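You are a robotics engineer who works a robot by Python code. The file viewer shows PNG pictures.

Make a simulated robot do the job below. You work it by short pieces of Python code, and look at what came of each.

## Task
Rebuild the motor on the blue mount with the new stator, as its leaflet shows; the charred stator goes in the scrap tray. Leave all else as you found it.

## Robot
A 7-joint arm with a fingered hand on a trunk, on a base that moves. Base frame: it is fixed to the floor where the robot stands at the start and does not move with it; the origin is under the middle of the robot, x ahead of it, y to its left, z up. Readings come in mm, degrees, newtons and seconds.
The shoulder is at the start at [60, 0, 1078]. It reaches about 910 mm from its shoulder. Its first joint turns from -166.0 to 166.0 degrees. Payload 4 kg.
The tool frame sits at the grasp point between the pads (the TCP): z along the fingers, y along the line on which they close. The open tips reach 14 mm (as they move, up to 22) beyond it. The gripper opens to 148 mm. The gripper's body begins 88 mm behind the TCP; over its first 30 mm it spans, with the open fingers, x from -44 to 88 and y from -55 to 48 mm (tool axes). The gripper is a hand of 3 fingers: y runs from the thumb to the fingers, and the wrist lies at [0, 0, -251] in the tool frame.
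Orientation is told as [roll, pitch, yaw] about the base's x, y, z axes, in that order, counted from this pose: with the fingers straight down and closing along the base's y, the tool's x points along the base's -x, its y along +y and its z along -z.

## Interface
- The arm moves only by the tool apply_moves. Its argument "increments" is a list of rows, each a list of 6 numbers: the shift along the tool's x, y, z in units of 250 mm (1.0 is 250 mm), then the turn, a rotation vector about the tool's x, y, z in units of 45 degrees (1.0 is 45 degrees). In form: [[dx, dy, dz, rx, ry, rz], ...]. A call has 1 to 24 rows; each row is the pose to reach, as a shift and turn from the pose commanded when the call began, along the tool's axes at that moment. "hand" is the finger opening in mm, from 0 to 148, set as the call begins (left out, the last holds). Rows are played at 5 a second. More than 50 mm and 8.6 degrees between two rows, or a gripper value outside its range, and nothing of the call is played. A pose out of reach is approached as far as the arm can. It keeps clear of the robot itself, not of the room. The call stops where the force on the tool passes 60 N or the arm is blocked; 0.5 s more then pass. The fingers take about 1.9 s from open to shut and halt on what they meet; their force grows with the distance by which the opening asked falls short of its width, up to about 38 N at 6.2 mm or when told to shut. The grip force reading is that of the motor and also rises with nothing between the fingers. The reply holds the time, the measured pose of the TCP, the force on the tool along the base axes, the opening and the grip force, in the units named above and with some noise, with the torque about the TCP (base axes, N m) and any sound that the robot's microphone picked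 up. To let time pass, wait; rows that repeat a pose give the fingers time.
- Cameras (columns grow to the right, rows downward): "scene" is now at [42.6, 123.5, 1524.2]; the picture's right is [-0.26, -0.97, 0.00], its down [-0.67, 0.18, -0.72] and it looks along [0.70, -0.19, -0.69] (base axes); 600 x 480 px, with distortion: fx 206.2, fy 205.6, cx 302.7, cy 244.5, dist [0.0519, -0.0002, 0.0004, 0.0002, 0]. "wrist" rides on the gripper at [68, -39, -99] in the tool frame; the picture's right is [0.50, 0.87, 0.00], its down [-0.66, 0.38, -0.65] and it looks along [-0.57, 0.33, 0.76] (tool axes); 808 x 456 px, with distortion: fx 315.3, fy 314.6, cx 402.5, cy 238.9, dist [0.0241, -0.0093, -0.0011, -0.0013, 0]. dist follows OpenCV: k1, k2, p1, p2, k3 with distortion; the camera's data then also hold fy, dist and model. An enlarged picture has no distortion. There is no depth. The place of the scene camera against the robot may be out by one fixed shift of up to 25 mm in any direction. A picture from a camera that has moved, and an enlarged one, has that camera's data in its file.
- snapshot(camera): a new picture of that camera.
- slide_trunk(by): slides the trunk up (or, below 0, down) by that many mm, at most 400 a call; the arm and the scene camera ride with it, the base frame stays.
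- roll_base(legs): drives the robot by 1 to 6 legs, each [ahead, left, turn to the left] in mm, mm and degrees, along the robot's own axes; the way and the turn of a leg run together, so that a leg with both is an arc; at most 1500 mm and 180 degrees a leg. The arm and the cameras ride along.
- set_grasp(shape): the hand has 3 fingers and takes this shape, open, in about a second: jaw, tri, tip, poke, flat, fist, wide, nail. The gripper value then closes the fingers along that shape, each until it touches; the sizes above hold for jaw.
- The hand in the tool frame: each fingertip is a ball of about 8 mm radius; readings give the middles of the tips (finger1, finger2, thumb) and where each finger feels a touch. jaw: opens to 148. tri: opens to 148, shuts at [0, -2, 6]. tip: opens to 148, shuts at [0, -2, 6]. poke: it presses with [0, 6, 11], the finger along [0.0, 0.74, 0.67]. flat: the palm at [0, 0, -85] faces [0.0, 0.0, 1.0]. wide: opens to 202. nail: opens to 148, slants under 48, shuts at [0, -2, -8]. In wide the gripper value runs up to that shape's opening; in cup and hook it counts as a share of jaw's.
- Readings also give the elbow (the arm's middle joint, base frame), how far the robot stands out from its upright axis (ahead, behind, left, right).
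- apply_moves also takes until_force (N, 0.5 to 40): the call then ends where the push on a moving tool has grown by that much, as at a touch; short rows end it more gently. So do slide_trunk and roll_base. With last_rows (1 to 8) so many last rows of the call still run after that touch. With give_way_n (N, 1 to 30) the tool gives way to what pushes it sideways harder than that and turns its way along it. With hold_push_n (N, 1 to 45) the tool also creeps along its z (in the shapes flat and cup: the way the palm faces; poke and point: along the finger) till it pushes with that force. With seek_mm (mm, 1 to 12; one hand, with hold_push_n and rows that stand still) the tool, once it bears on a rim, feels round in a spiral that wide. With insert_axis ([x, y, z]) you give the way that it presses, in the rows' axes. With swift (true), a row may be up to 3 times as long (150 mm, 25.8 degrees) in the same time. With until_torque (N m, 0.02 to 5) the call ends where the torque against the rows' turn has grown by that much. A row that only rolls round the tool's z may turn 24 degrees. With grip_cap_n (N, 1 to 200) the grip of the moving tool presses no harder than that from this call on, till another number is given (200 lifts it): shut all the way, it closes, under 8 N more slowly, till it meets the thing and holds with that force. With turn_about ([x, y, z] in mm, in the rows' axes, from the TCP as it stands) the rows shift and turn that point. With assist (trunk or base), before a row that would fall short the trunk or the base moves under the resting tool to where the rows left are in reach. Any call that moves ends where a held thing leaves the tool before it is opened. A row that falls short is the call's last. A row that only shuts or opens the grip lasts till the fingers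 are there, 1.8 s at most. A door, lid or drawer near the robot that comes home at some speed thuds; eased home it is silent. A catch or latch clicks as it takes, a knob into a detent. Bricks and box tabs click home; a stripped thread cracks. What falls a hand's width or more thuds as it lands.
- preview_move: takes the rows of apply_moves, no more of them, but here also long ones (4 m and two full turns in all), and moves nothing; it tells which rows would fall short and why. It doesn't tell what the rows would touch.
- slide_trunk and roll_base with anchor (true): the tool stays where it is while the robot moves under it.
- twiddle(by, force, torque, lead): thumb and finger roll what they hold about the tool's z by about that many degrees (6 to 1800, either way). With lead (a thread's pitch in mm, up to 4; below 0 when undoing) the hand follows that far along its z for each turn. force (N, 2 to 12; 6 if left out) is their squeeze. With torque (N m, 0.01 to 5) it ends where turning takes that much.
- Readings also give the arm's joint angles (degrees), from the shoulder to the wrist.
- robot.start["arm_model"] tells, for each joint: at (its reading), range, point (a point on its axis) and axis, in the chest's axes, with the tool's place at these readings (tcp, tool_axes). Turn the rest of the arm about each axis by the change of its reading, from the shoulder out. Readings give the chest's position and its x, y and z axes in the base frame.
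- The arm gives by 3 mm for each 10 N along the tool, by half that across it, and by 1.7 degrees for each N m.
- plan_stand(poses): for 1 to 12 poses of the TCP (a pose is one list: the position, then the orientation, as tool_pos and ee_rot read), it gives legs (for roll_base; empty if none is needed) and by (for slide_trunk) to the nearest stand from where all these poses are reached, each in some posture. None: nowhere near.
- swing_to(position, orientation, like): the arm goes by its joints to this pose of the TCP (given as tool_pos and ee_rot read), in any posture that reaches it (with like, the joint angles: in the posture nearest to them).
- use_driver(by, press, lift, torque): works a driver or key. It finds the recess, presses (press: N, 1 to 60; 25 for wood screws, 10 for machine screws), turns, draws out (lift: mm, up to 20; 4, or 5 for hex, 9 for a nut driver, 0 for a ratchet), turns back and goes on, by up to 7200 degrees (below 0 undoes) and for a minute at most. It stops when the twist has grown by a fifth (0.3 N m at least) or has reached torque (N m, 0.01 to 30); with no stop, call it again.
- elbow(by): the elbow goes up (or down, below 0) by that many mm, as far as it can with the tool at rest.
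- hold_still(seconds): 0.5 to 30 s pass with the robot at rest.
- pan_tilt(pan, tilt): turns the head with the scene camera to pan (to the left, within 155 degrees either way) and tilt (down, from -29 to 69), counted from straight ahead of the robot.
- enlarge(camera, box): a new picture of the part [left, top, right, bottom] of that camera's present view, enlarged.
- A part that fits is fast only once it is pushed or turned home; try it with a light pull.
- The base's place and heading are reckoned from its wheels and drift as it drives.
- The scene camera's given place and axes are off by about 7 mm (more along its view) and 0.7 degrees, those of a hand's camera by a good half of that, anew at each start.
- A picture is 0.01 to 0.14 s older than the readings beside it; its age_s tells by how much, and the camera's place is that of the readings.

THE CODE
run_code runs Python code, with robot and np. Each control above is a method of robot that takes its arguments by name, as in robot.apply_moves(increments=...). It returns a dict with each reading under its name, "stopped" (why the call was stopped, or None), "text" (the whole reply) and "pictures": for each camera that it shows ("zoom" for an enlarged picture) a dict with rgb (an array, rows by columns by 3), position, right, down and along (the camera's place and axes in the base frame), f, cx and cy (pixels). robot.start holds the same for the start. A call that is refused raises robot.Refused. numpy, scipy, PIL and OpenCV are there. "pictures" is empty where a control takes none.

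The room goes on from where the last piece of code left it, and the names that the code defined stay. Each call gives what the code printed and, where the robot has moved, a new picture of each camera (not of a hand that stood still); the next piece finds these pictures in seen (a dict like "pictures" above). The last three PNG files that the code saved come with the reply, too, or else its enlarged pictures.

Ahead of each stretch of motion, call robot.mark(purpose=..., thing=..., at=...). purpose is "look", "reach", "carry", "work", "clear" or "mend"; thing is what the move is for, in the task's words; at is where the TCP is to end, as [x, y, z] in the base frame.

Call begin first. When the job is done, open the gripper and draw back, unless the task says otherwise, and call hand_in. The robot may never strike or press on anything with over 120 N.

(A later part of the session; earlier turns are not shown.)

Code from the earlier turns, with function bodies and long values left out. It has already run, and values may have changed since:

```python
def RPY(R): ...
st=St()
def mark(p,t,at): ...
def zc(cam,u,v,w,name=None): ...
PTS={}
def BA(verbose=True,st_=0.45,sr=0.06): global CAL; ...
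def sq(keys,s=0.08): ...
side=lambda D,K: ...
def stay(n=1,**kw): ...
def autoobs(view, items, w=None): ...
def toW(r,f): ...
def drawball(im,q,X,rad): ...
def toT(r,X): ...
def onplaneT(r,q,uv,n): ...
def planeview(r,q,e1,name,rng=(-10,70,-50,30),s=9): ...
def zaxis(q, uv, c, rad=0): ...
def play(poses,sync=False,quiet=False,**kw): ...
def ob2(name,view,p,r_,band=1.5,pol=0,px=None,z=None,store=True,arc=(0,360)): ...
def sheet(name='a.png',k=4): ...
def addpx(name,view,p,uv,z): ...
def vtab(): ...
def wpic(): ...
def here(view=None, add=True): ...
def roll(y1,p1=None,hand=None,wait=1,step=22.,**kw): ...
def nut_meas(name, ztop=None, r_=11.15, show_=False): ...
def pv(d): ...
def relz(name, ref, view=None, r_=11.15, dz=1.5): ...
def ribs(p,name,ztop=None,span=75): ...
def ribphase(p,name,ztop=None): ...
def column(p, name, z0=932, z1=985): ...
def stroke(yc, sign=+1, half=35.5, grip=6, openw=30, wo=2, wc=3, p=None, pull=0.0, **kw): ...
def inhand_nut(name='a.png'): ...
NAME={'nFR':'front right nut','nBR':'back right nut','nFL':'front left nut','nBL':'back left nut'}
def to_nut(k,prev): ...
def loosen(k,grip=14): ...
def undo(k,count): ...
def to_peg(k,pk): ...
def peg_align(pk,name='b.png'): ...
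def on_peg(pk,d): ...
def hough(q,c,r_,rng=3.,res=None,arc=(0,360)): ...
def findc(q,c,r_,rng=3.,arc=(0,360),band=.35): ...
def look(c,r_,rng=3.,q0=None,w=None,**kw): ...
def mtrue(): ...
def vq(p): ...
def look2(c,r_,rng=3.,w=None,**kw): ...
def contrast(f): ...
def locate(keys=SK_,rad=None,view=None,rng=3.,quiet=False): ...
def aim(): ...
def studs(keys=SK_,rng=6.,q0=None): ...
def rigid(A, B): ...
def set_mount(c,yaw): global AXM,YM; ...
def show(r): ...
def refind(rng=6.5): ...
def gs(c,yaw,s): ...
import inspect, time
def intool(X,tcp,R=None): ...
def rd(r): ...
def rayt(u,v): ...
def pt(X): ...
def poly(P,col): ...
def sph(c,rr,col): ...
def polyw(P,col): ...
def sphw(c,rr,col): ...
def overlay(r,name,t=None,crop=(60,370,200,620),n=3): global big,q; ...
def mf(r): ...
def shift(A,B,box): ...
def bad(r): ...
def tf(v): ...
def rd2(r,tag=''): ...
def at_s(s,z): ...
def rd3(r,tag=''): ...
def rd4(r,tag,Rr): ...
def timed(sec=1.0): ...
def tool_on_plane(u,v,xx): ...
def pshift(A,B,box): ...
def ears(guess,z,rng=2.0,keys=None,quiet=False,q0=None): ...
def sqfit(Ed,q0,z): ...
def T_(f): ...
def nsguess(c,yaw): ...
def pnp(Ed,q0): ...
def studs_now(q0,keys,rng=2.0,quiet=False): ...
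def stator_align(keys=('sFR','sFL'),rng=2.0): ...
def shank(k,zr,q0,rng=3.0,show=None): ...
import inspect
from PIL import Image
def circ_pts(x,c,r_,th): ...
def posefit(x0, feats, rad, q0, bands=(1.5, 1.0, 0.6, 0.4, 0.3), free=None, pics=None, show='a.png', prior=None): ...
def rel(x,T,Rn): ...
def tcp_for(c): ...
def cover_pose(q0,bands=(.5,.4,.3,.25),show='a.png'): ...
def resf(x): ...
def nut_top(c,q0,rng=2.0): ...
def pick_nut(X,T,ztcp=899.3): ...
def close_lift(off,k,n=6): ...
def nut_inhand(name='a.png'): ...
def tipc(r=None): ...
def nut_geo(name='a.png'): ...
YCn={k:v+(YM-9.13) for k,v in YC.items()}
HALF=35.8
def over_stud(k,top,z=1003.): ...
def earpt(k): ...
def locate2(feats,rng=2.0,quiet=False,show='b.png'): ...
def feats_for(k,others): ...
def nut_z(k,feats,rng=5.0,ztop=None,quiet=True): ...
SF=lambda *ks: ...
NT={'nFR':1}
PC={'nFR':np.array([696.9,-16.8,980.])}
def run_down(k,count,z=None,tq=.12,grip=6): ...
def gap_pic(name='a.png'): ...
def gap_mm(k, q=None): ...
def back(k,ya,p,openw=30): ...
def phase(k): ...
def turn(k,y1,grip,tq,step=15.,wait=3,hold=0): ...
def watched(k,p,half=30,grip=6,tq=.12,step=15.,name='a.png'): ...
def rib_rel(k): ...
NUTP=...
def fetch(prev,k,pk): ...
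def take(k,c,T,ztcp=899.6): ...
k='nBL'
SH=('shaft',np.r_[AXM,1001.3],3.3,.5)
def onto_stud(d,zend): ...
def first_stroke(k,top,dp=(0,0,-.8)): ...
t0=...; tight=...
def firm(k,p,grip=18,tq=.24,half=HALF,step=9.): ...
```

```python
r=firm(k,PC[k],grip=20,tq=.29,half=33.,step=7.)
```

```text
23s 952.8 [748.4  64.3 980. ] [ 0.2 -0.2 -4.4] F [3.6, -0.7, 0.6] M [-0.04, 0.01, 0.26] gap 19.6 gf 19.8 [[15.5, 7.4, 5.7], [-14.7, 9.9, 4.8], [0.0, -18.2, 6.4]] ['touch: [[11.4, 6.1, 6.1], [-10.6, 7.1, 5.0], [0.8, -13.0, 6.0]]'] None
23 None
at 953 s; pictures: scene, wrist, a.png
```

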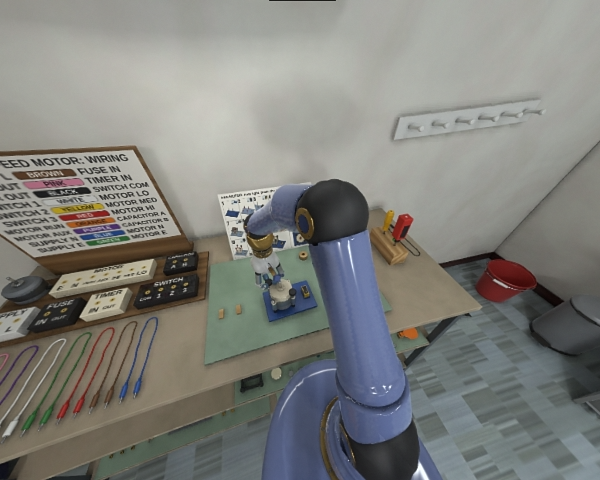

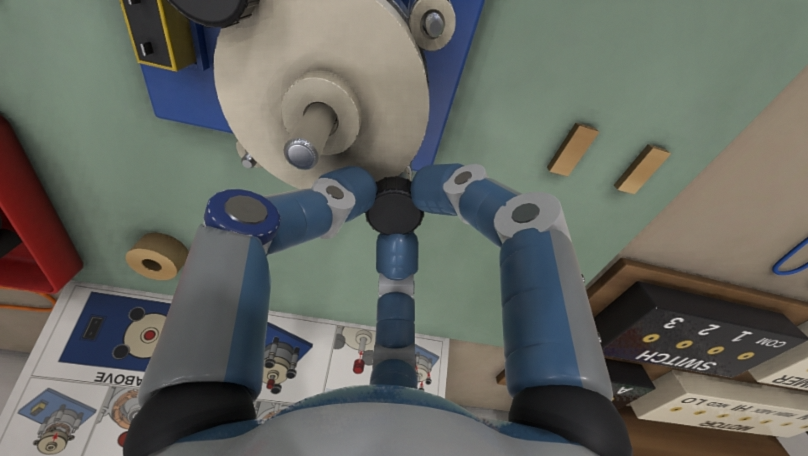

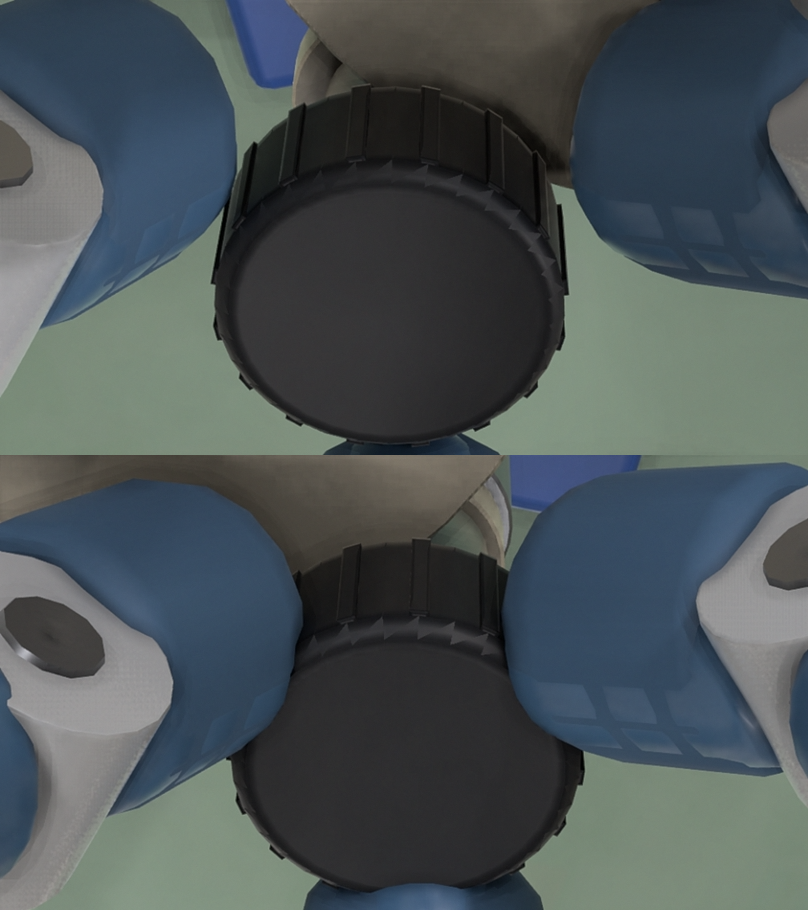

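```python
NUTP['p3']=np.array([795.5,-264.7]); NUTP['p4']=np.array([803.5,-313.5])
c,T=fetch('nBL','nFL','p3')
```

```text
3s 957.6 [ 797.  -266.4  927.1] [  0.   -0.2 -18.9] F [0.2, -0.5, -0.2] M [-0.01, -0.04, 0.01] gap 40.8 gf 0.0 [[24.0, 13.2, 6.1], [-24.1, 14.0, 5.5], [0.0, -28.3, 5.1]] [] None
T [ 796.12 -267.58  927.98] nut [ 795.41 -265.96  898.  ] [ 794.25 -266.15  899.98] 120
at 958 s; pictures: scene, wrist, a.png
```

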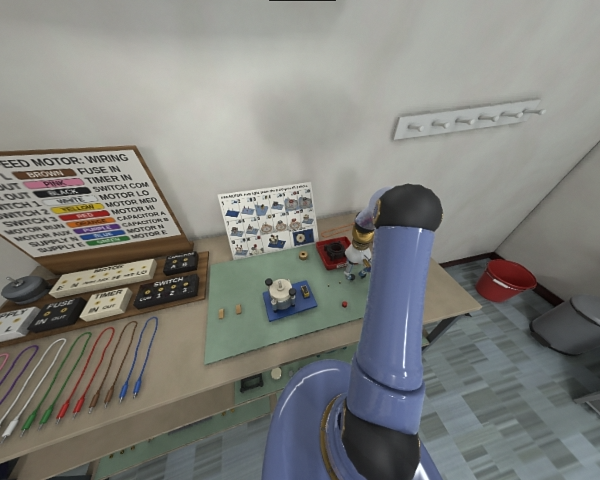

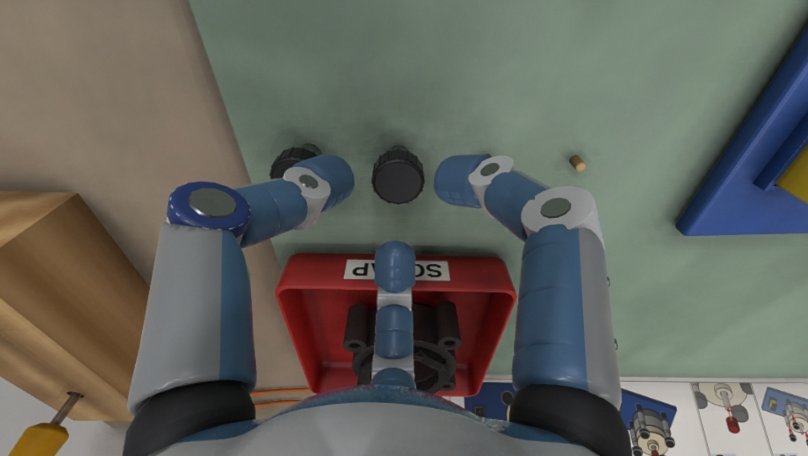

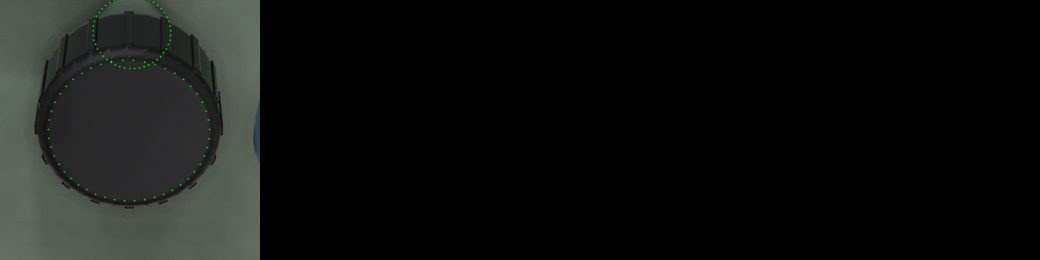

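```python
k='nFL'
top=take(k,c[:2]-[.4,0],T)
if top is not None and abs(top[2]-1.5)<2.5:
    r=T_(lambda: over_stud(k,top,z=1010.))
    top,q0,q,T2,Rn=nut_geo('a.png')
    T,Rn,sh_,q0=locate2(SF('sFL','sBR')+[SH],rng=5.0)
    B=T+Rn@(top+[0,0,31]); print('nut end',B,'stud',PTS['s'+k[1:]],'d',PTS[k][:2]-B[:2])
```

```text
958.7 [ 796.7 -267.9  899.3] [  0.   -0.1 -18.9] F [-0.1, 0.0, 1.0] M [-0.01, -0.05, 0.01] gap 40.8 gf 0.1 [[24.0, 13.2, 6.1], [-24.1, 14.0, 5.5], [0.0, -28.3, 5.1]] [] None
nut in tool [0.46 1.49 0.53] 118
960.7 [ 796.7 -267.8  899.5] [  0.   -0.2 -18.9] F [0.0, 0.5, 0.8] M [-0.01, 0.02, 0.01] gap 22.7 gf 5.7 [[16.8, 8.9, 6.8], [-15.3, 10.8, 4.6], [-0.4, -17.9, 5.6]] ['mean force: [-0.15, 0.14, 0.06]', 'touch: [[11.5, 6.8, 5.7], [-11.7, 7.3, 5.0], [0.4, -11.6, 5.4]]'] None
962.0 [ 796.5 -267.3  923.1] [  0.   -0.1 -19. ] F [0.2, -1.1, -0.8] M [0.0, 0.02, 0.02] gap 22.2 gf 5.5 [[17.3, 10.8, 5.9], [-16.8, 10.2, 5.3], [-0.4, -17.9, 5.6]] ['touch: [[10.5, 8.2, 7.0], [-10.8, 6.6, 5.6], [0.2, -12.2, 5.4]]'] None
tips [0.41 1.41] by radius [ 1.43  1.23 -0.95] top [0.57 1.7  0.34] 107
4s 965.2 [ 680.8   47.2 1009.8] [-0.1 -0.2 34.1] F [0.1, 1.2, 0.1] M [-0.01, -0.01, -0.02] gap 22.2 gf 6.6 [[16.2, 9.0, 6.0], [-16.0, 9.1, 5.0], [0.5, -16.9, 5.6]] ['touch: [[11.4, 7.7, 6.6], [-9.9, 8.6, 5.3], [0.2, -11.9, 6.2]]'] None
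tips [0.08 1.07] by radius [0.69 1.14 0.32] top [0.25 1.38 0.99] 114
  sFL [ 0.64 -0.37] r 1.99 120 ct 64 True
  sBR [-0.11 -0.02] r 1.94 120 ct 99 True
  shaft [ 0.18 -2.72] r 3.29 100 ct 5 False
 shift [-0.83 -0.24  1.23 -0.   -0.    0.06] cost 2.5 T [ 680.49   48.35 1010.24] cmd [ 681.52   47.66 1010.  ] read [680.8, 47.2, 1009.8]
nut end [679.63  49.37 978.24] stud [680.1   48.76 958.03] d [ 0.47 -0.61]
at 965 s; pictures: scene, wrist, a.png, b.png
```

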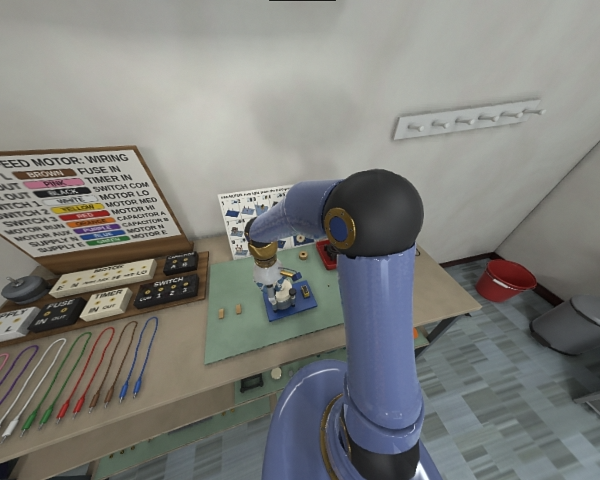

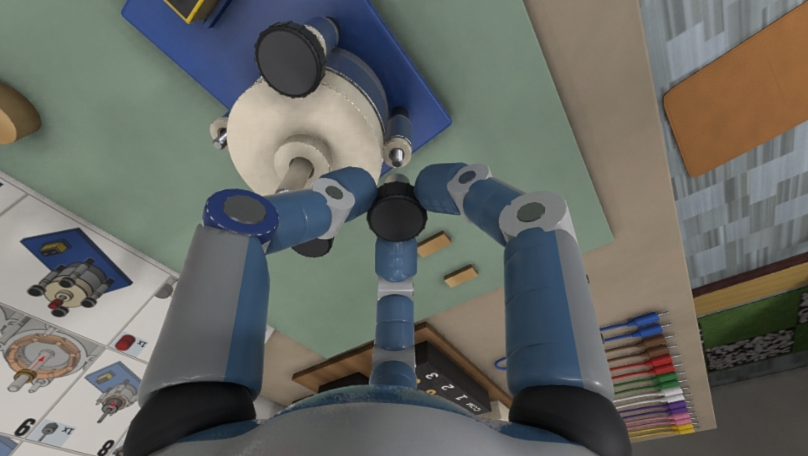

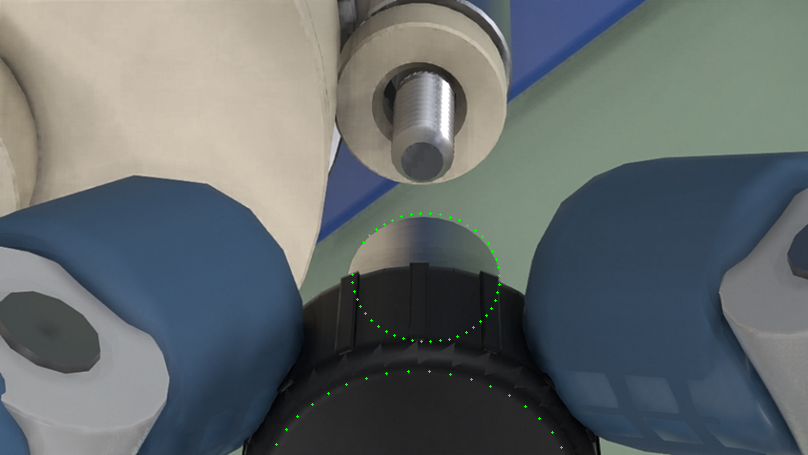

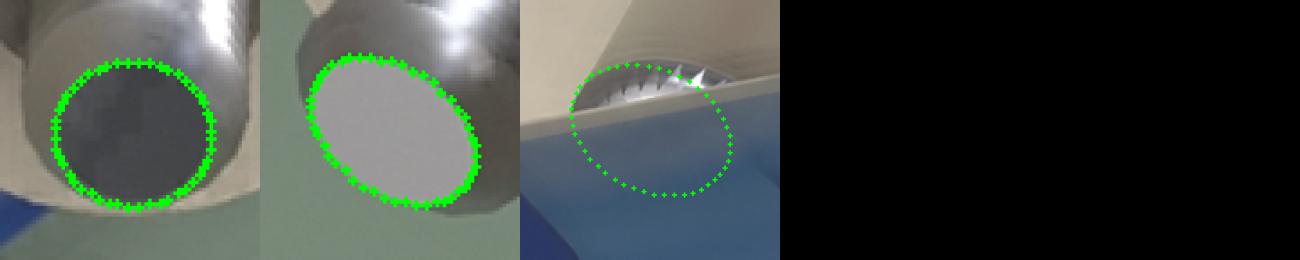

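```python
r=onto_stud([.4,-.55],980.2)
top,q0,q,T2,Rn=nut_geo('a.png')
zt,T=nut_z(k,SF('sBR')+[('nFRtop',np.r_[PTS['nFR'][:2],976.3],11.15,.3)],quiet=False,ztop=980)
if zt<981.8:
    mark('work',NAME[k],np.r_[PTS[k][:2],980])
    r=T_(lambda: first_stroke(k,top,(0,0,-.5 if r['stopped'] else -.8))); NT[k]=1
    zt,T=nut_z(k,SF('sBR')+[SH,('nFRtop',np.r_[PTS['nFR'][:2],976.3],11.15,.3)],quiet=False,ztop=980); gap_pic('b.png');
```

```text
11s 968.2 [680.2  46.2 981.8] [-0.1 -0.2 34.1] F [0.8, -0.6, -1.2] M [0.01, -0.01, 0.01] gap 22.1 gf 5.8 [[16.7, 9.6, 5.5], [-16.8, 9.9, 4.9], [0.5, -16.9, 5.6]] ['touch: [[11.2, 7.5, 6.2], [-11.9, 7.4, 6.1], [-0.5, -12.2, 6.1]]'] stopped in row 11: the force on the tool changed by as much as was asked; the commanded pose now lies on the row's line, as far along as the tool got
tips [-0.12  1.68] by radius [-0.37  1.28  0.88] top [-0.34  1.26  0.84] 114
  sBR [-0.05 -0.02] r 1.95 120 ct 62 True
  nFRtop [0.38 0.21] r 11.00 120 ct 45 True
 shift [-0.47 -0.23  0.51  0.   -0.01  0.06] cost 1.0 T [680.76  47.58 981.03] cmd [681.92  47.11 981.8 ] read [680.2, 46.2, 981.8]
 nut top z 980.40 miss [ 0.17 -0.09] by radius [680.43  48.79 980.13] 113
13s 970.5 [680.4  46.9 980.8] [  0.2  -0.2 -38. ] F [0.0, 0.7, -0.6] M [0.02, -0.04, -0.01] gap 23.9 gf 4.5 [[16.9, 9.2, 4.8], [-16.8, 11.4, 6.5], [-0.7, -18.2, 6.0]] ['touch: [[12.2, 7.3, 5.5], [-11.1, 8.4, 5.8], [-1.4, -11.6, 5.6]]'] None
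  sBR [-1.87 -0.33] r 1.93 116 ct 22 True
  shaft [-1.04 -0.88] r 3.32 105 ct 10 False
  nFRtop [-0.61  0.34] r 11.10 94 ct 12 True
 shift [-0.63  0.51  1.48  0.01 -0.06  0.21] cost 7.3 T [678.96  47.   981.68] cmd [680.46  47.56 981.3 ] read [680.4, 46.9, 980.8]
 nut top z 980.08 miss [0.07 0.42] by radius [679.28  48.98 980.96] 113
at 970 s; pictures: scene, wrist, a.png, b.png
```

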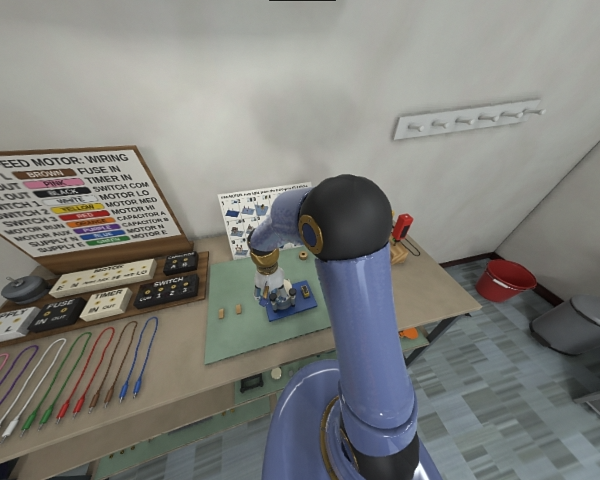

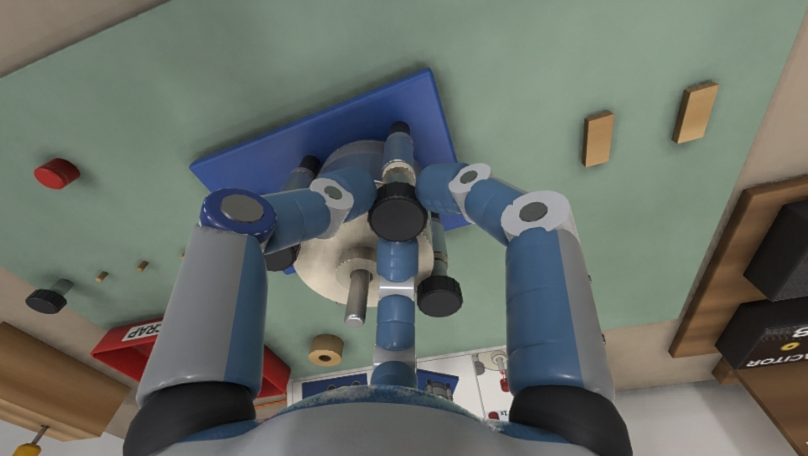

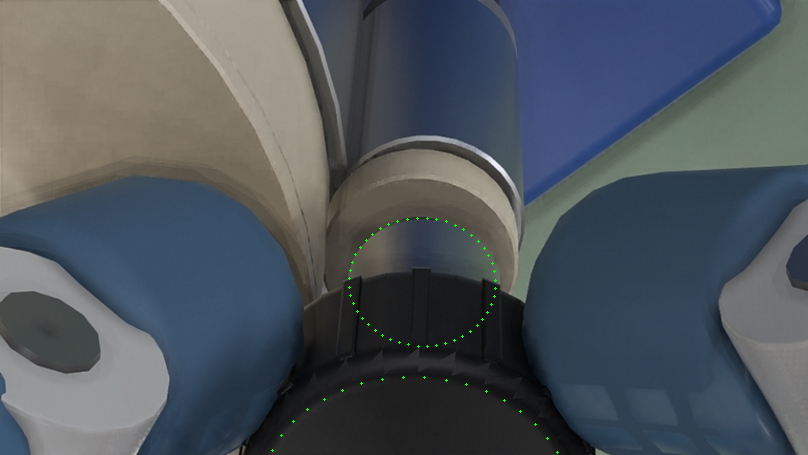

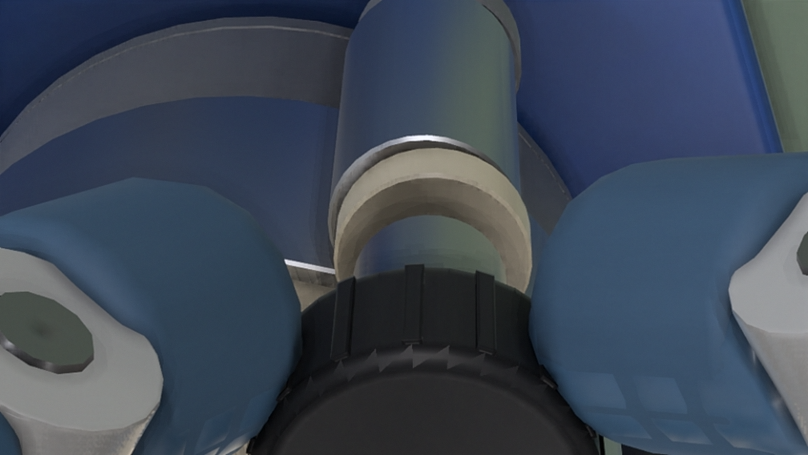

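```python
PC[k]=np.array([681.4,48.7,980.5])
NTOP=lambda *ks:[(s+'top',np.r_[PTS[s][:2],976.2],11.05,.3) for s in ks]
t0=time.time(); r,tight=run_down(k,7); print(time.time()-t0,tight)
zt,T=nut_z(k,[SH]+NTOP('nBL'),quiet=False,ztop=979); gap_pic();
```

```text
2 t=974.4 z 980.5 [680.7, 47.0, 979.1] yaw -37.8 F0 [-0.6  0.  -1.2] F [0.3, 2.2, 0.2]  Mz 0.03 gap 22.5  
3 t=978.4 z 980.5 [680.2, 48.4, 978.8] yaw -37.8 F0 [ 0.4  0.1 -0.3] F [-0.1, 1.2, 0.0]  Mz 0.04 gap 21.6  
4 t=982.4 z 980.5 [681.3, 48.0, 980.7] yaw -37.8 F0 [ 0.2  0.2 -0.3] F [-0.5, 1.1, 0.0]  Mz 0.0 gap 22.8  
5 t=986.3 z 980.5 [681.4, 48.4, 980.5] yaw -37.8 F0 [-0.1  0.2 -0.8] F [-1.2, 0.5, 0.5]  Mz 0.02 gap 20.9  
6 t=990.5 z 980.5 [680.6, 48.3, 980.8] yaw -37.8 F0 [ 0.5 -0.4  0.4] F [-1.3, 1.8, -0.7]  Mz 0.01 gap 19.8  
7 t=994.7 z 980.5 [681.5, 48.0, 977.7] yaw -37.7 F0 [-1.   0.4  0.4] F [-0.8, 0.6, 0.2]  Mz 0.02 gap 21.9  
8 t=998.7 z 980.5 [681.6, 48.7, 978.8] yaw -37.7 F0 [ 0.3 -0.2  0.1] F [-0.6, 0.1, 0.3]  Mz 0.01 gap 23.3  
105.17417669296265 False
  shaft [-1.35 -0.89] r 3.32 104 ct 10 False
  nBLtop [-0.49 -0.54] r 11.22 110 ct 26 True
 shift [ 0.16  0.16  0.21  0.   -0.01  0.14] cost 0.2 T [679.81  48.63 978.93] cmd [681.4  48.7 980.5] read [681.6, 48.7, 978.8]
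 nut top z 977.71 miss [0.07 0.38] by radius [679.39  49.06 978.69] 114
at 999 s; pictures: scene, wrist, a.png
```

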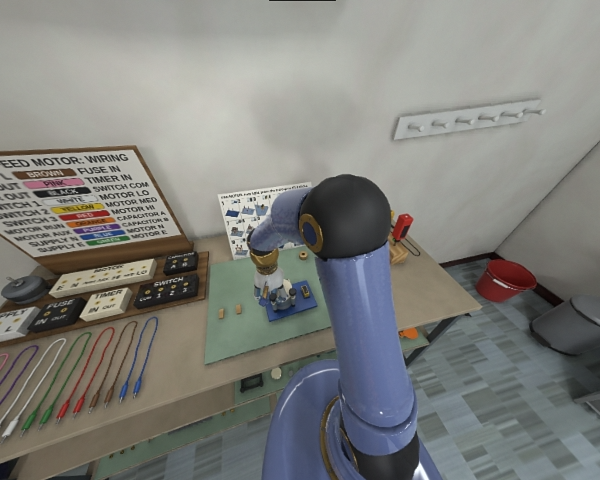

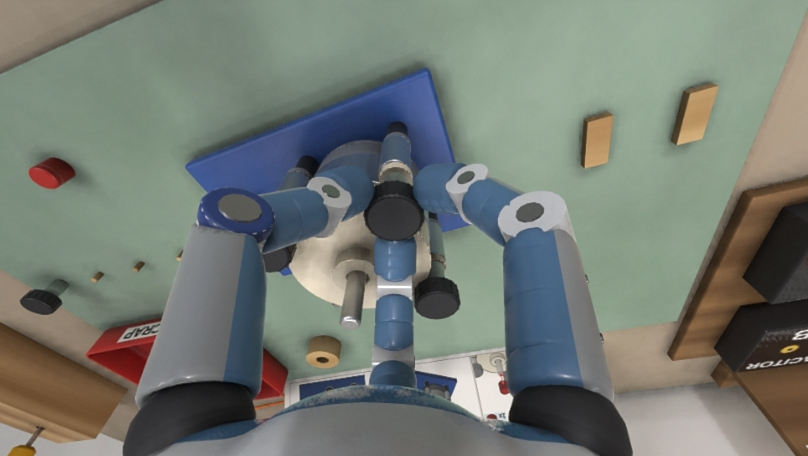

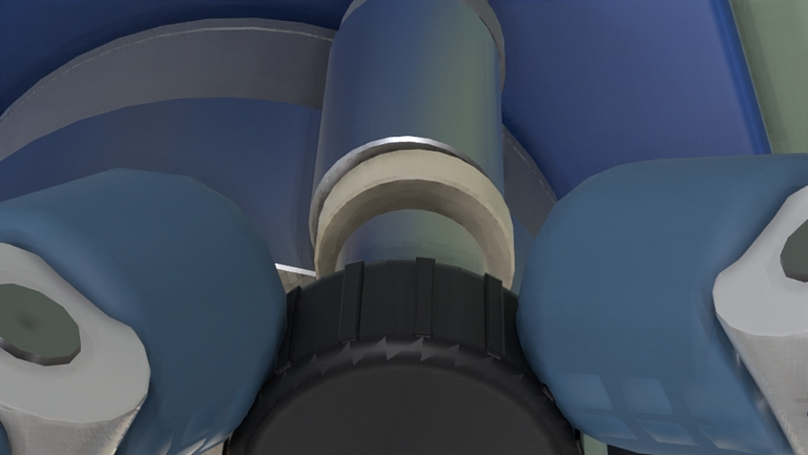

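```python
PC[k]=np.array([681.3,48.9,980.7])
t0=time.time(); r,tight=run_down(k,7); print(time.time()-t0,tight)
```

```text
9 t=1002.9 z 980.7 [681.6, 48.7, 978.9] yaw -37.6 F0 [-0.6 -0.4  0.7] F [-0.1, 0.6, 0.3]  Mz 0.05 gap 22.8  
10 t=1007.1 z 980.7 [680.8, 48.9, 980.3] yaw -37.7 F0 [ 0.3 -0.2  0. ] F [0.5, 0.6, 0.3]  Mz 0.02 gap 22.3  
11 t=1011.3 z 980.7 [680.3, 48.6, 980.0] yaw -37.7 F0 [-0.3  0.3  0. ] F [-0.6, 1.2, -0.4]  Mz 0.02 gap 17.1  
12 t=1015.4 z 980.7 [681.4, 47.0, 979.8] yaw -37.7 F0 [-0.7 -0.1  0.1] F [-0.4, -0.9, 0.0]  Mz 0.03 gap 22.7  
13 t=1019.6 z 980.7 [680.5, 48.0, 979.3] yaw -37.9 F0 [ 0.2 -0.3 -0.1] F [-0.2, -0.3, -0.4]  Mz 0.05 gap 23.7  
14 t=1023.7 z 980.7 [680.0, 49.0, 979.0] yaw -37.6 F0 [ 0.8 -0.8 -0.1] F [0.9, -0.4, 0.5]  Mz 0.05 gap 22.4  
15 t=1027.9 z 980.7 [679.6, 48.8, 979.0] yaw -37.7 F0 [-0.2  0.2  0.5] F [0.4, -0.1, -0.2]  Mz -0.02 gap 21.2  
123.65487551689148 False
at 1028 s; pictures: scene, wrist
```

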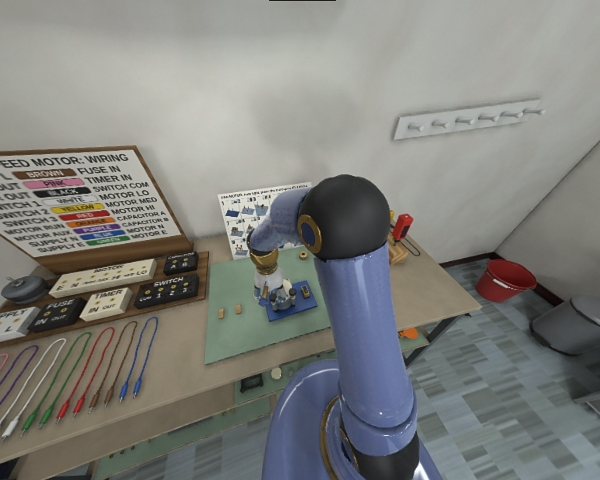

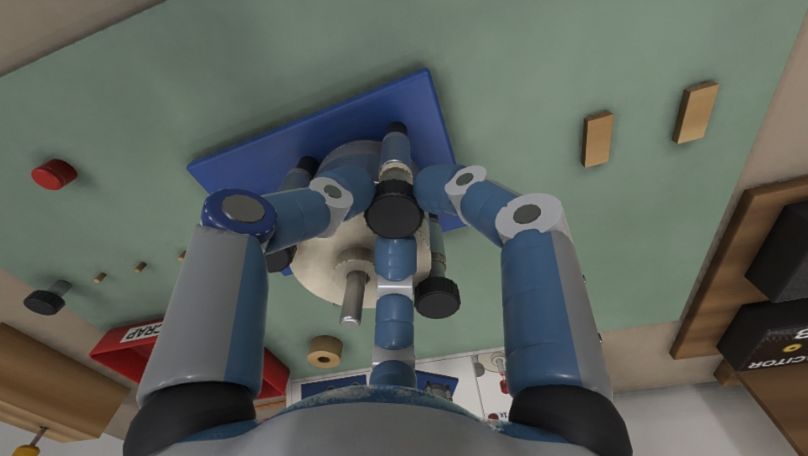

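```python
if not tight:
    t0=time.time(); r,tight=run_down(k,6); print(time.time()-t0,tight)
gap_pic();
```

```text
16 t=1032.0 z 980.7 [681.7, 47.9, 980.0] yaw -37.8 F0 [-0.7 -0.1  1.1] F [-0.2, -0.3, -0.5]  Mz 0.02 gap 21.7  
17 t=1036.2 z 980.7 [681.4, 47.9, 977.8] yaw -37.7 F0 [0.3 0.2 0.1] F [-0.6, -1.3, 0.0]  Mz 0.04 gap 18.6  
18 t=1040.5 z 980.7 [681.3, 48.0, 980.6] yaw -37.6 F0 [ 0.7 -0.5 -0.6] F [1.6, -0.2, -0.3]  Mz 0.04 gap 22.8  
19 t=1044.5 z 980.7 [682.1, 47.8, 981.0] yaw -37.6 F0 [0.4 0.5 0.2] F [0.3, -0.2, -0.3]  Mz 0.04 gap 22.4  
20 t=1048.6 z 980.7 [680.7, 47.6, 979.2] yaw -37.9 F0 [ 0.8 -0.2 -0.1] F [-0.1, -0.1, 0.6]  Mz 0.0 gap 22.4  
21 t=1052.6 z 980.7 [680.6, 49.1, 979.2] yaw -37.9 F0 [-0.5 -0.6  0. ] F [-0.2, 0.2, 0.1]  Mz 0.04 gap 20.5  
105.1548376083374 False
at 1053 s; pictures: scene, wrist, a.png
```

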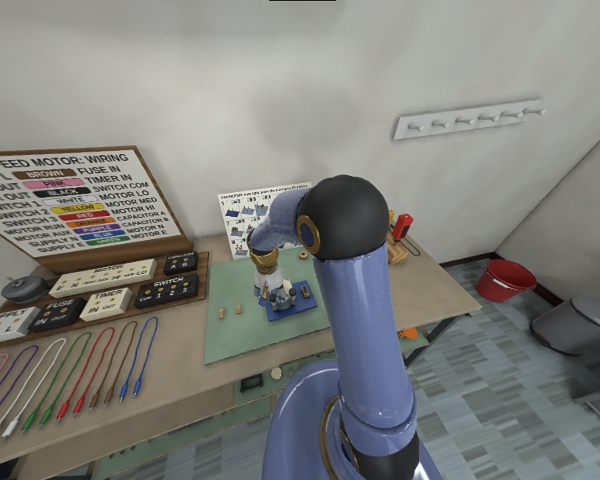

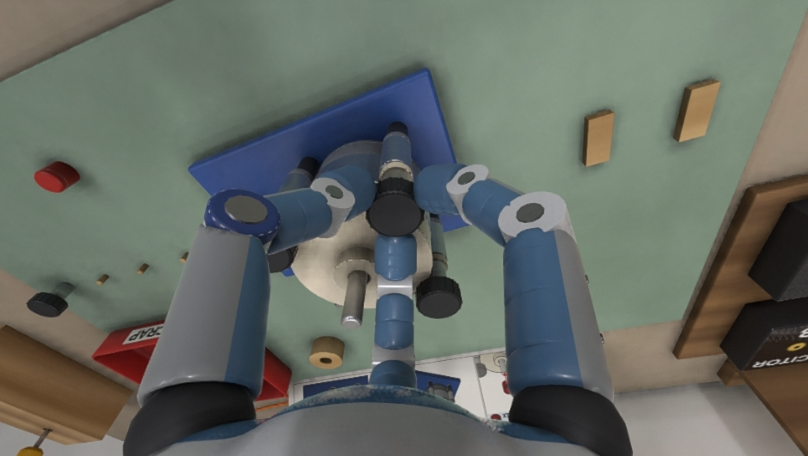

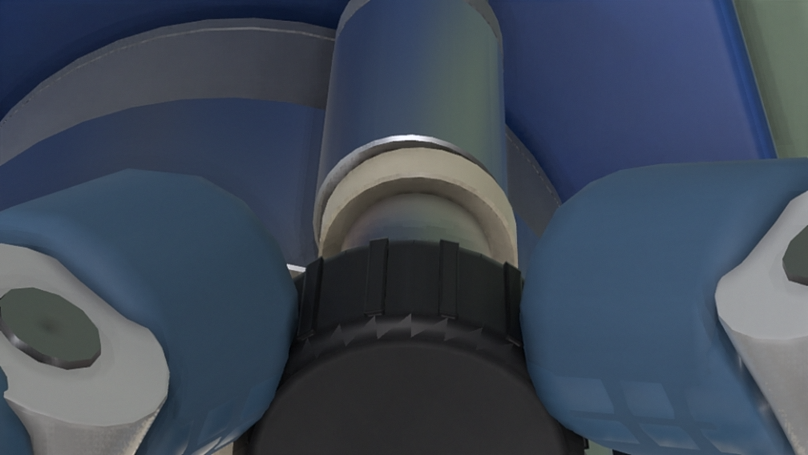

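```python
def tighten(k,p):
    r=firm(k,p,grip=14,tq=.24)
    for _ in range(3):
        m=r['moment'][2]
        if m>.235: break
        need=np.clip((.28-max(m,.03))/.0029+9,24,2*HALF) if m>.07 else 2*HALF
        r=firm(k,p,grip=20,tq=.29,half=need/2,step=7.)
    return r
r=tighten(k,PC[k])
```

```text
39s 1060.0 [681.5  48.7 980.1] [  0.3   0.1 -37.4] F [-1.1, 1.5, 0.5] M [0.02, 0.03, 0.03] gap 21.8 gf 11.2 [[15.3, 8.8, 5.4], [-16.5, 8.5, 5.8], [0.5, -17.6, 5.6]] ['touch: [[11.2, 6.5, 6.5], [-10.7, 7.0, 6.7], [0.3, -13.7, 5.0]]'] None
22 None
26s 1067.5 [681.7  50.3 978.3] [  0.3   0.3 -37. ] F [-0.4, 2.2, -2.4] M [0.02, 0.02, 0.24] gap 22.3 gf 19.9 [[16.1, 6.6, 5.8], [-14.8, 10.3, 4.4], [-0.1, -17.4, 4.9]] ['touch: [[11.9, 4.4, 6.0], [-10.4, 7.0, 5.1], [-0.1, -13.1, 5.4]]'] None
23 None
at 1068 s; pictures: scene, wrist, a.png
```

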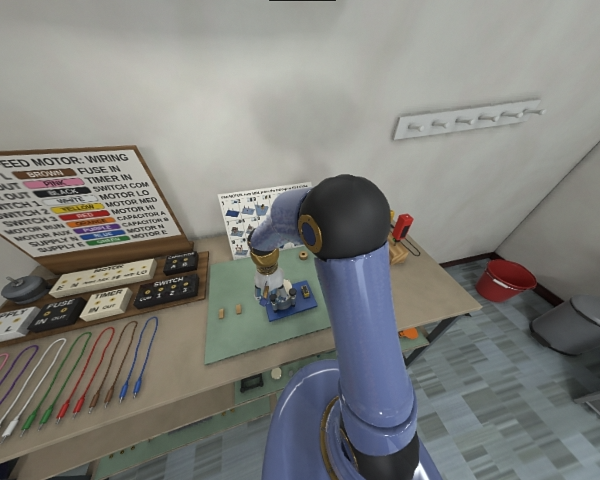

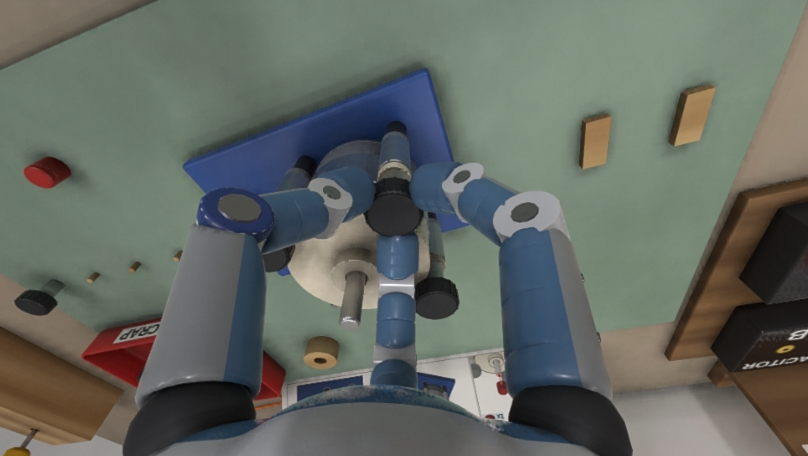

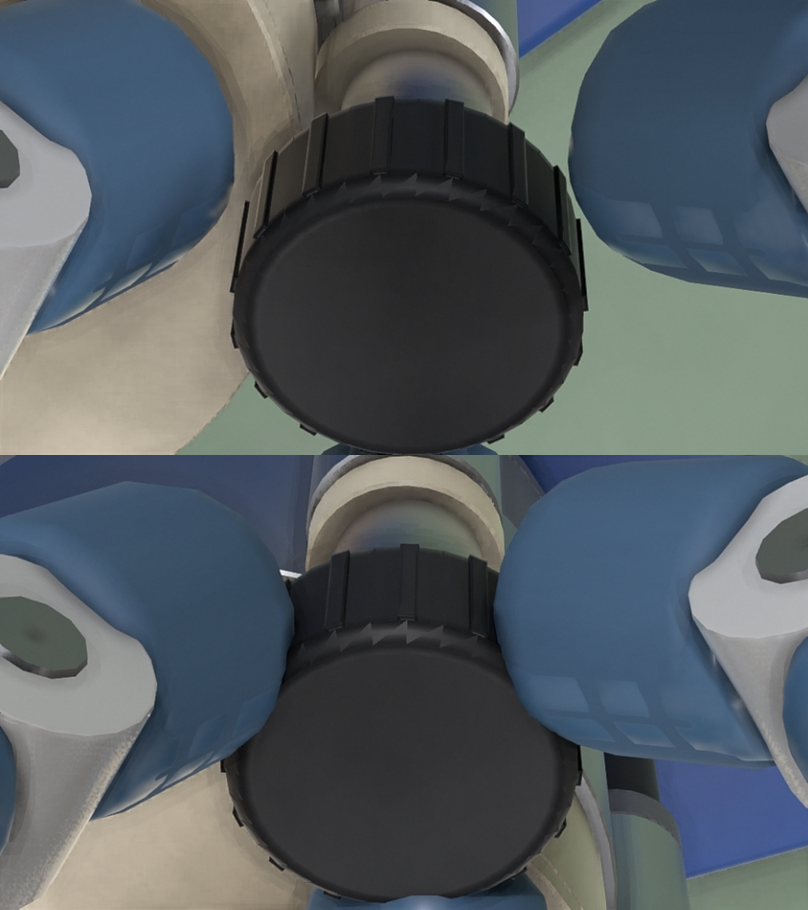

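```python
def nip(k,deg,p,grip=20,tq=.31):
    y1=RPY(st.R)[2]; r=back(k,y1+deg,np.array(p,float)); pa=zc('wrist',394,200,135)
    r=T_(lambda: turn(k,y1,grip,tq,6.)); pb=zc('wrist',394,200,135); print(r.get('heard'))
    Image.fromarray(np.vstack([pa['rgb'],pb['rgb']])).save('a.png'); return r
r=nip(k,23.5,PC[k])
```

```text
10s 1071.7 [682.4  47.5 978.9] [  0.2   0.  -37.1] F [3.9, -1.6, 1.1] M [0.01, 0.04, 0.28] gap 20.5 gf 20.0 [[18.1, 4.5, 5.9], [-11.9, 12.7, 4.5], [0.0, -16.7, 5.0]] ['touch: [[13.4, 4.4, 6.4], [-8.4, 8.8, 5.0], [0.9, -12.4, 4.7]]'] None
None
at 1072 s; pictures: scene, wrist, a.png
```

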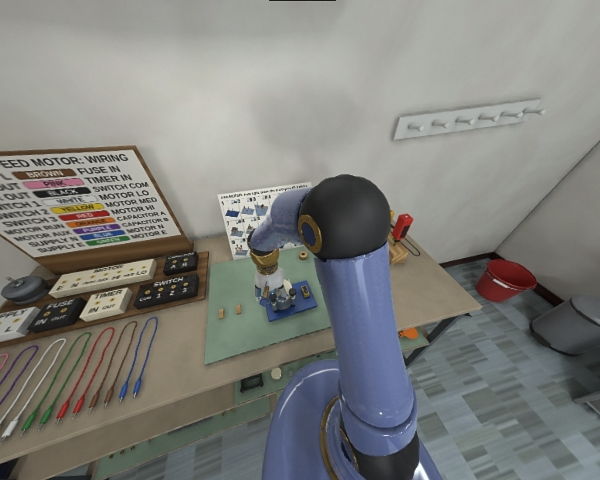

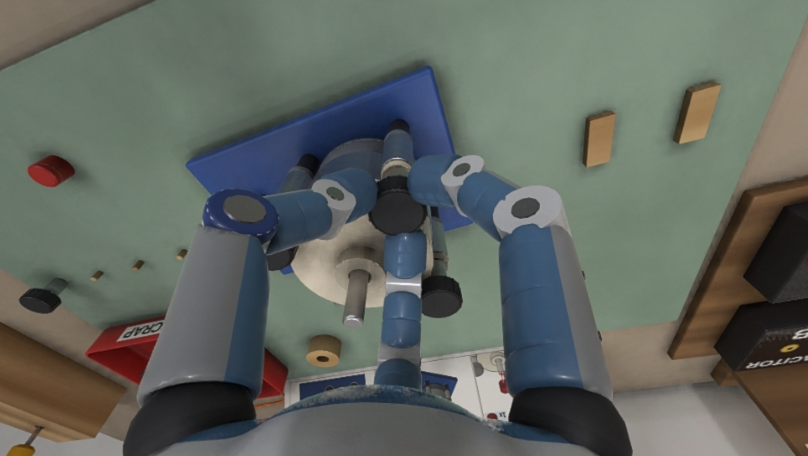

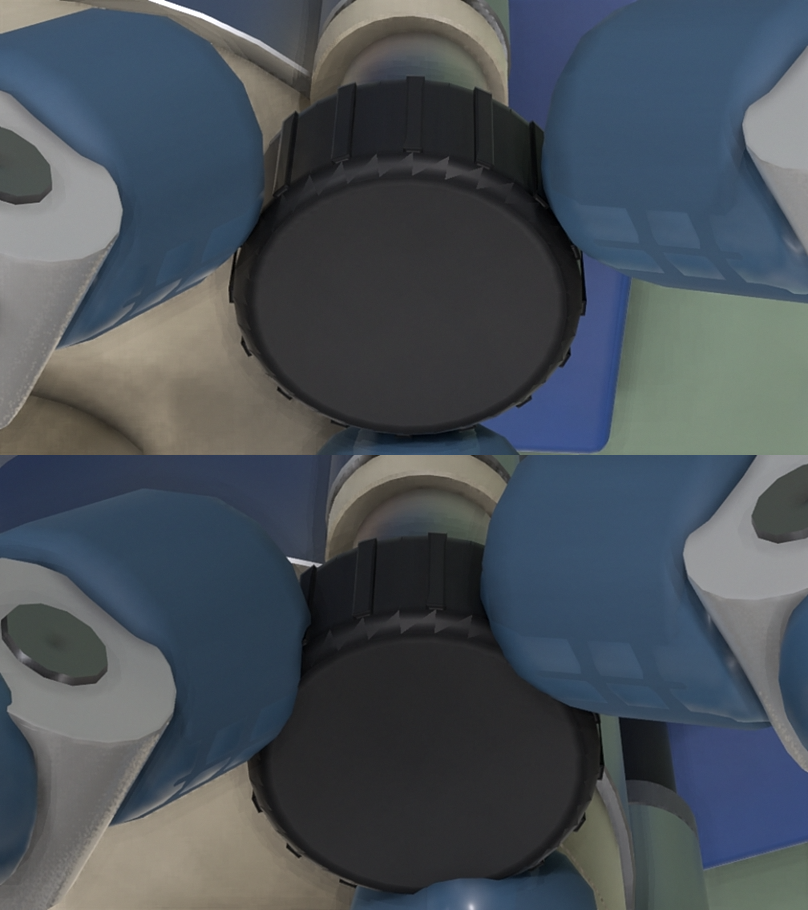

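```python
src=inspect.getsource(fetch).replace("[(p,st.R),(p+[0,0,2],st.R)],hand=34","[(p,st.R),(p,st.R),(p+[0,0,2],st.R)],hand=36"); exec(src)
NUTP['p4']=np.array([803.0,-314.5])
c,T=fetch('nFL','nBR','p4')
```

```text
2s 1076.7 [ 806.1 -317.   927.8] [  0.3   0.  -19. ] F [0.3, 0.0, 0.5] M [-0.02, 0.02, 0.02] gap 39.7 gf 0.0 [[24.2, 14.2, 5.8], [-23.6, 14.0, 6.1], [0.0, -28.3, 6.4]] [] None
T [ 806.9  -316.6   927.74] nut [ 805.74 -313.87  898.  ] [ 805.21 -313.97  898.89] 117
at 1077 s; pictures: scene, wrist, a.png
```

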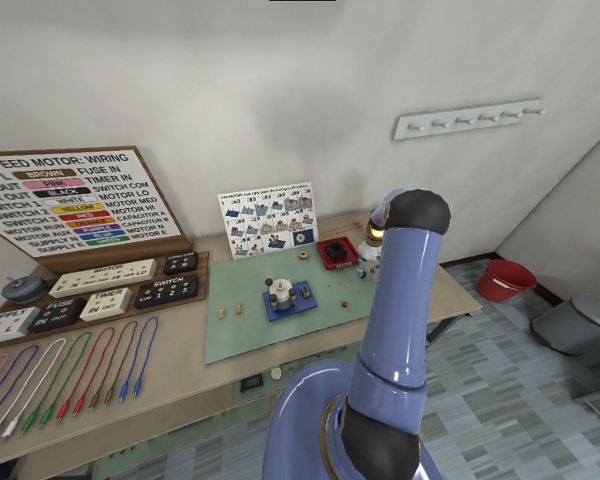

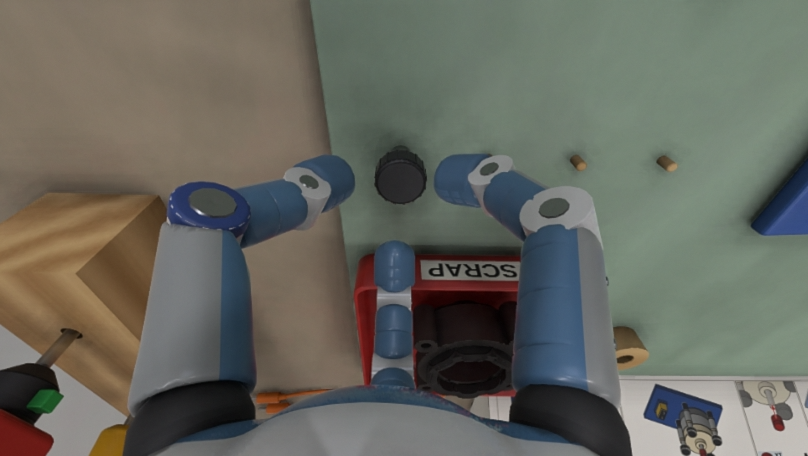

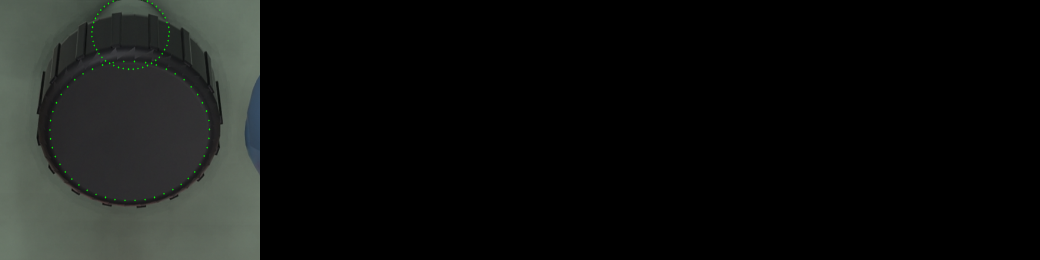

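```python
k='nBR'
top=take(k,c[:2],T,ztcp=899.3)
if top is not None and abs(top[2]-1.5)<2.5:
    r=T_(lambda: over_stud(k,top,z=1010.))
    top,q0,q,T2,Rn=nut_geo('a.png')
    T,Rn,sh_,q0=locate2(SF('sBR')+[SH]+NTOP('nFR','nBL','nFL'),rng=5.0)
    B=T+Rn@(top+[0,0,31]); print('nut end',B,'stud',PTS['s'+k[1:]],'d',PTS[k][:2]-B[:2])
```

```text
1078.0 [ 802.7 -316.2  898.5] [  0.3   0.  -19. ] F [0.1, 0.1, -0.4] M [-0.01, -0.02, -0.03] gap 39.7 gf 0.0 [[24.2, 14.2, 5.8], [-23.6, 14.0, 6.1], [0.0, -28.3, 6.4]] [] None
nut in tool [-0.48  1.21  0.61] 116
1079.9 [ 802.7 -316.1  898.5] [  0.3   0.  -19. ] F [-0.2, 0.4, -0.3] M [0.01, -0.03, -0.02] gap 21.6 gf 5.9 [[15.1, 8.9, 5.9], [-17.5, 10.4, 6.2], [0.2, -17.6, 5.9]] ['mean force: [0.11, 0.18, 0.12]', 'touch: [[9.4, 7.1, 6.3], [-12.7, 7.3, 6.1], [-0.6, -11.5, 6.3]]'] None
1081.1 [ 802.  -317.   919.5] [  0.3   0.  -19. ] F [-0.3, -0.4, 0.5] M [0.03, -0.04, 0.02] gap 21.6 gf 6.0 [[15.1, 8.9, 5.9], [-17.5, 10.4, 6.2], [0.2, -17.6, 5.9]] ['touch: [[10.3, 7.0, 6.1], [-13.6, 7.7, 6.4], [0.0, -11.7, 5.9]]'] None
tips [-1.6   0.85] by radius [-0.12 -0.14 -1.75] top [-1.7   0.66  0.53] 105
2s 1083.8 [ 759.    -0.5 1010.3] [  0.   0. -26.] F [-0.2, -0.2, -0.4] M [-0.02, -0.02, 0.04] gap 22.5 gf 6.0 [[15.1, 8.9, 5.9], [-17.5, 10.4, 6.2], [-0.1, -18.4, 4.8]] ['touch: [[10.1, 7.5, 6.6], [-12.9, 6.6, 6.2], [-1.1, -11.7, 6.0]]'] None
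tips [-1.63  0.33] by radius [-0.6   1.01 -1.16] top [-1.13  1.29 -0.4 ] 111
  sBR [0.91 0.35] r 2.01 120 ct 83 True
  shaft [ 0.87 -0.35] r 3.39 88 ct 24 True
  nFRtop [2.42 2.46] r 11.04 83 ct 14 True
  nBLtop [1.02 0.35] r 11.11 120 ct 42 True
 shift [-1.81 -1.33  1.82  0.    0.02  0.51] cost 47.0 T [ 756.75   -0.8  1010.83] cmd [ 759.28   -1.3  1010.  ] read [759.0, -0.5, 1010.3]
nut end [758.32  -0.12 980.22] stud [761.1   -1.46 958.03] d [ 2.78 -1.34]
at 1084 s; pictures: scene, wrist, a.png, b.png
```

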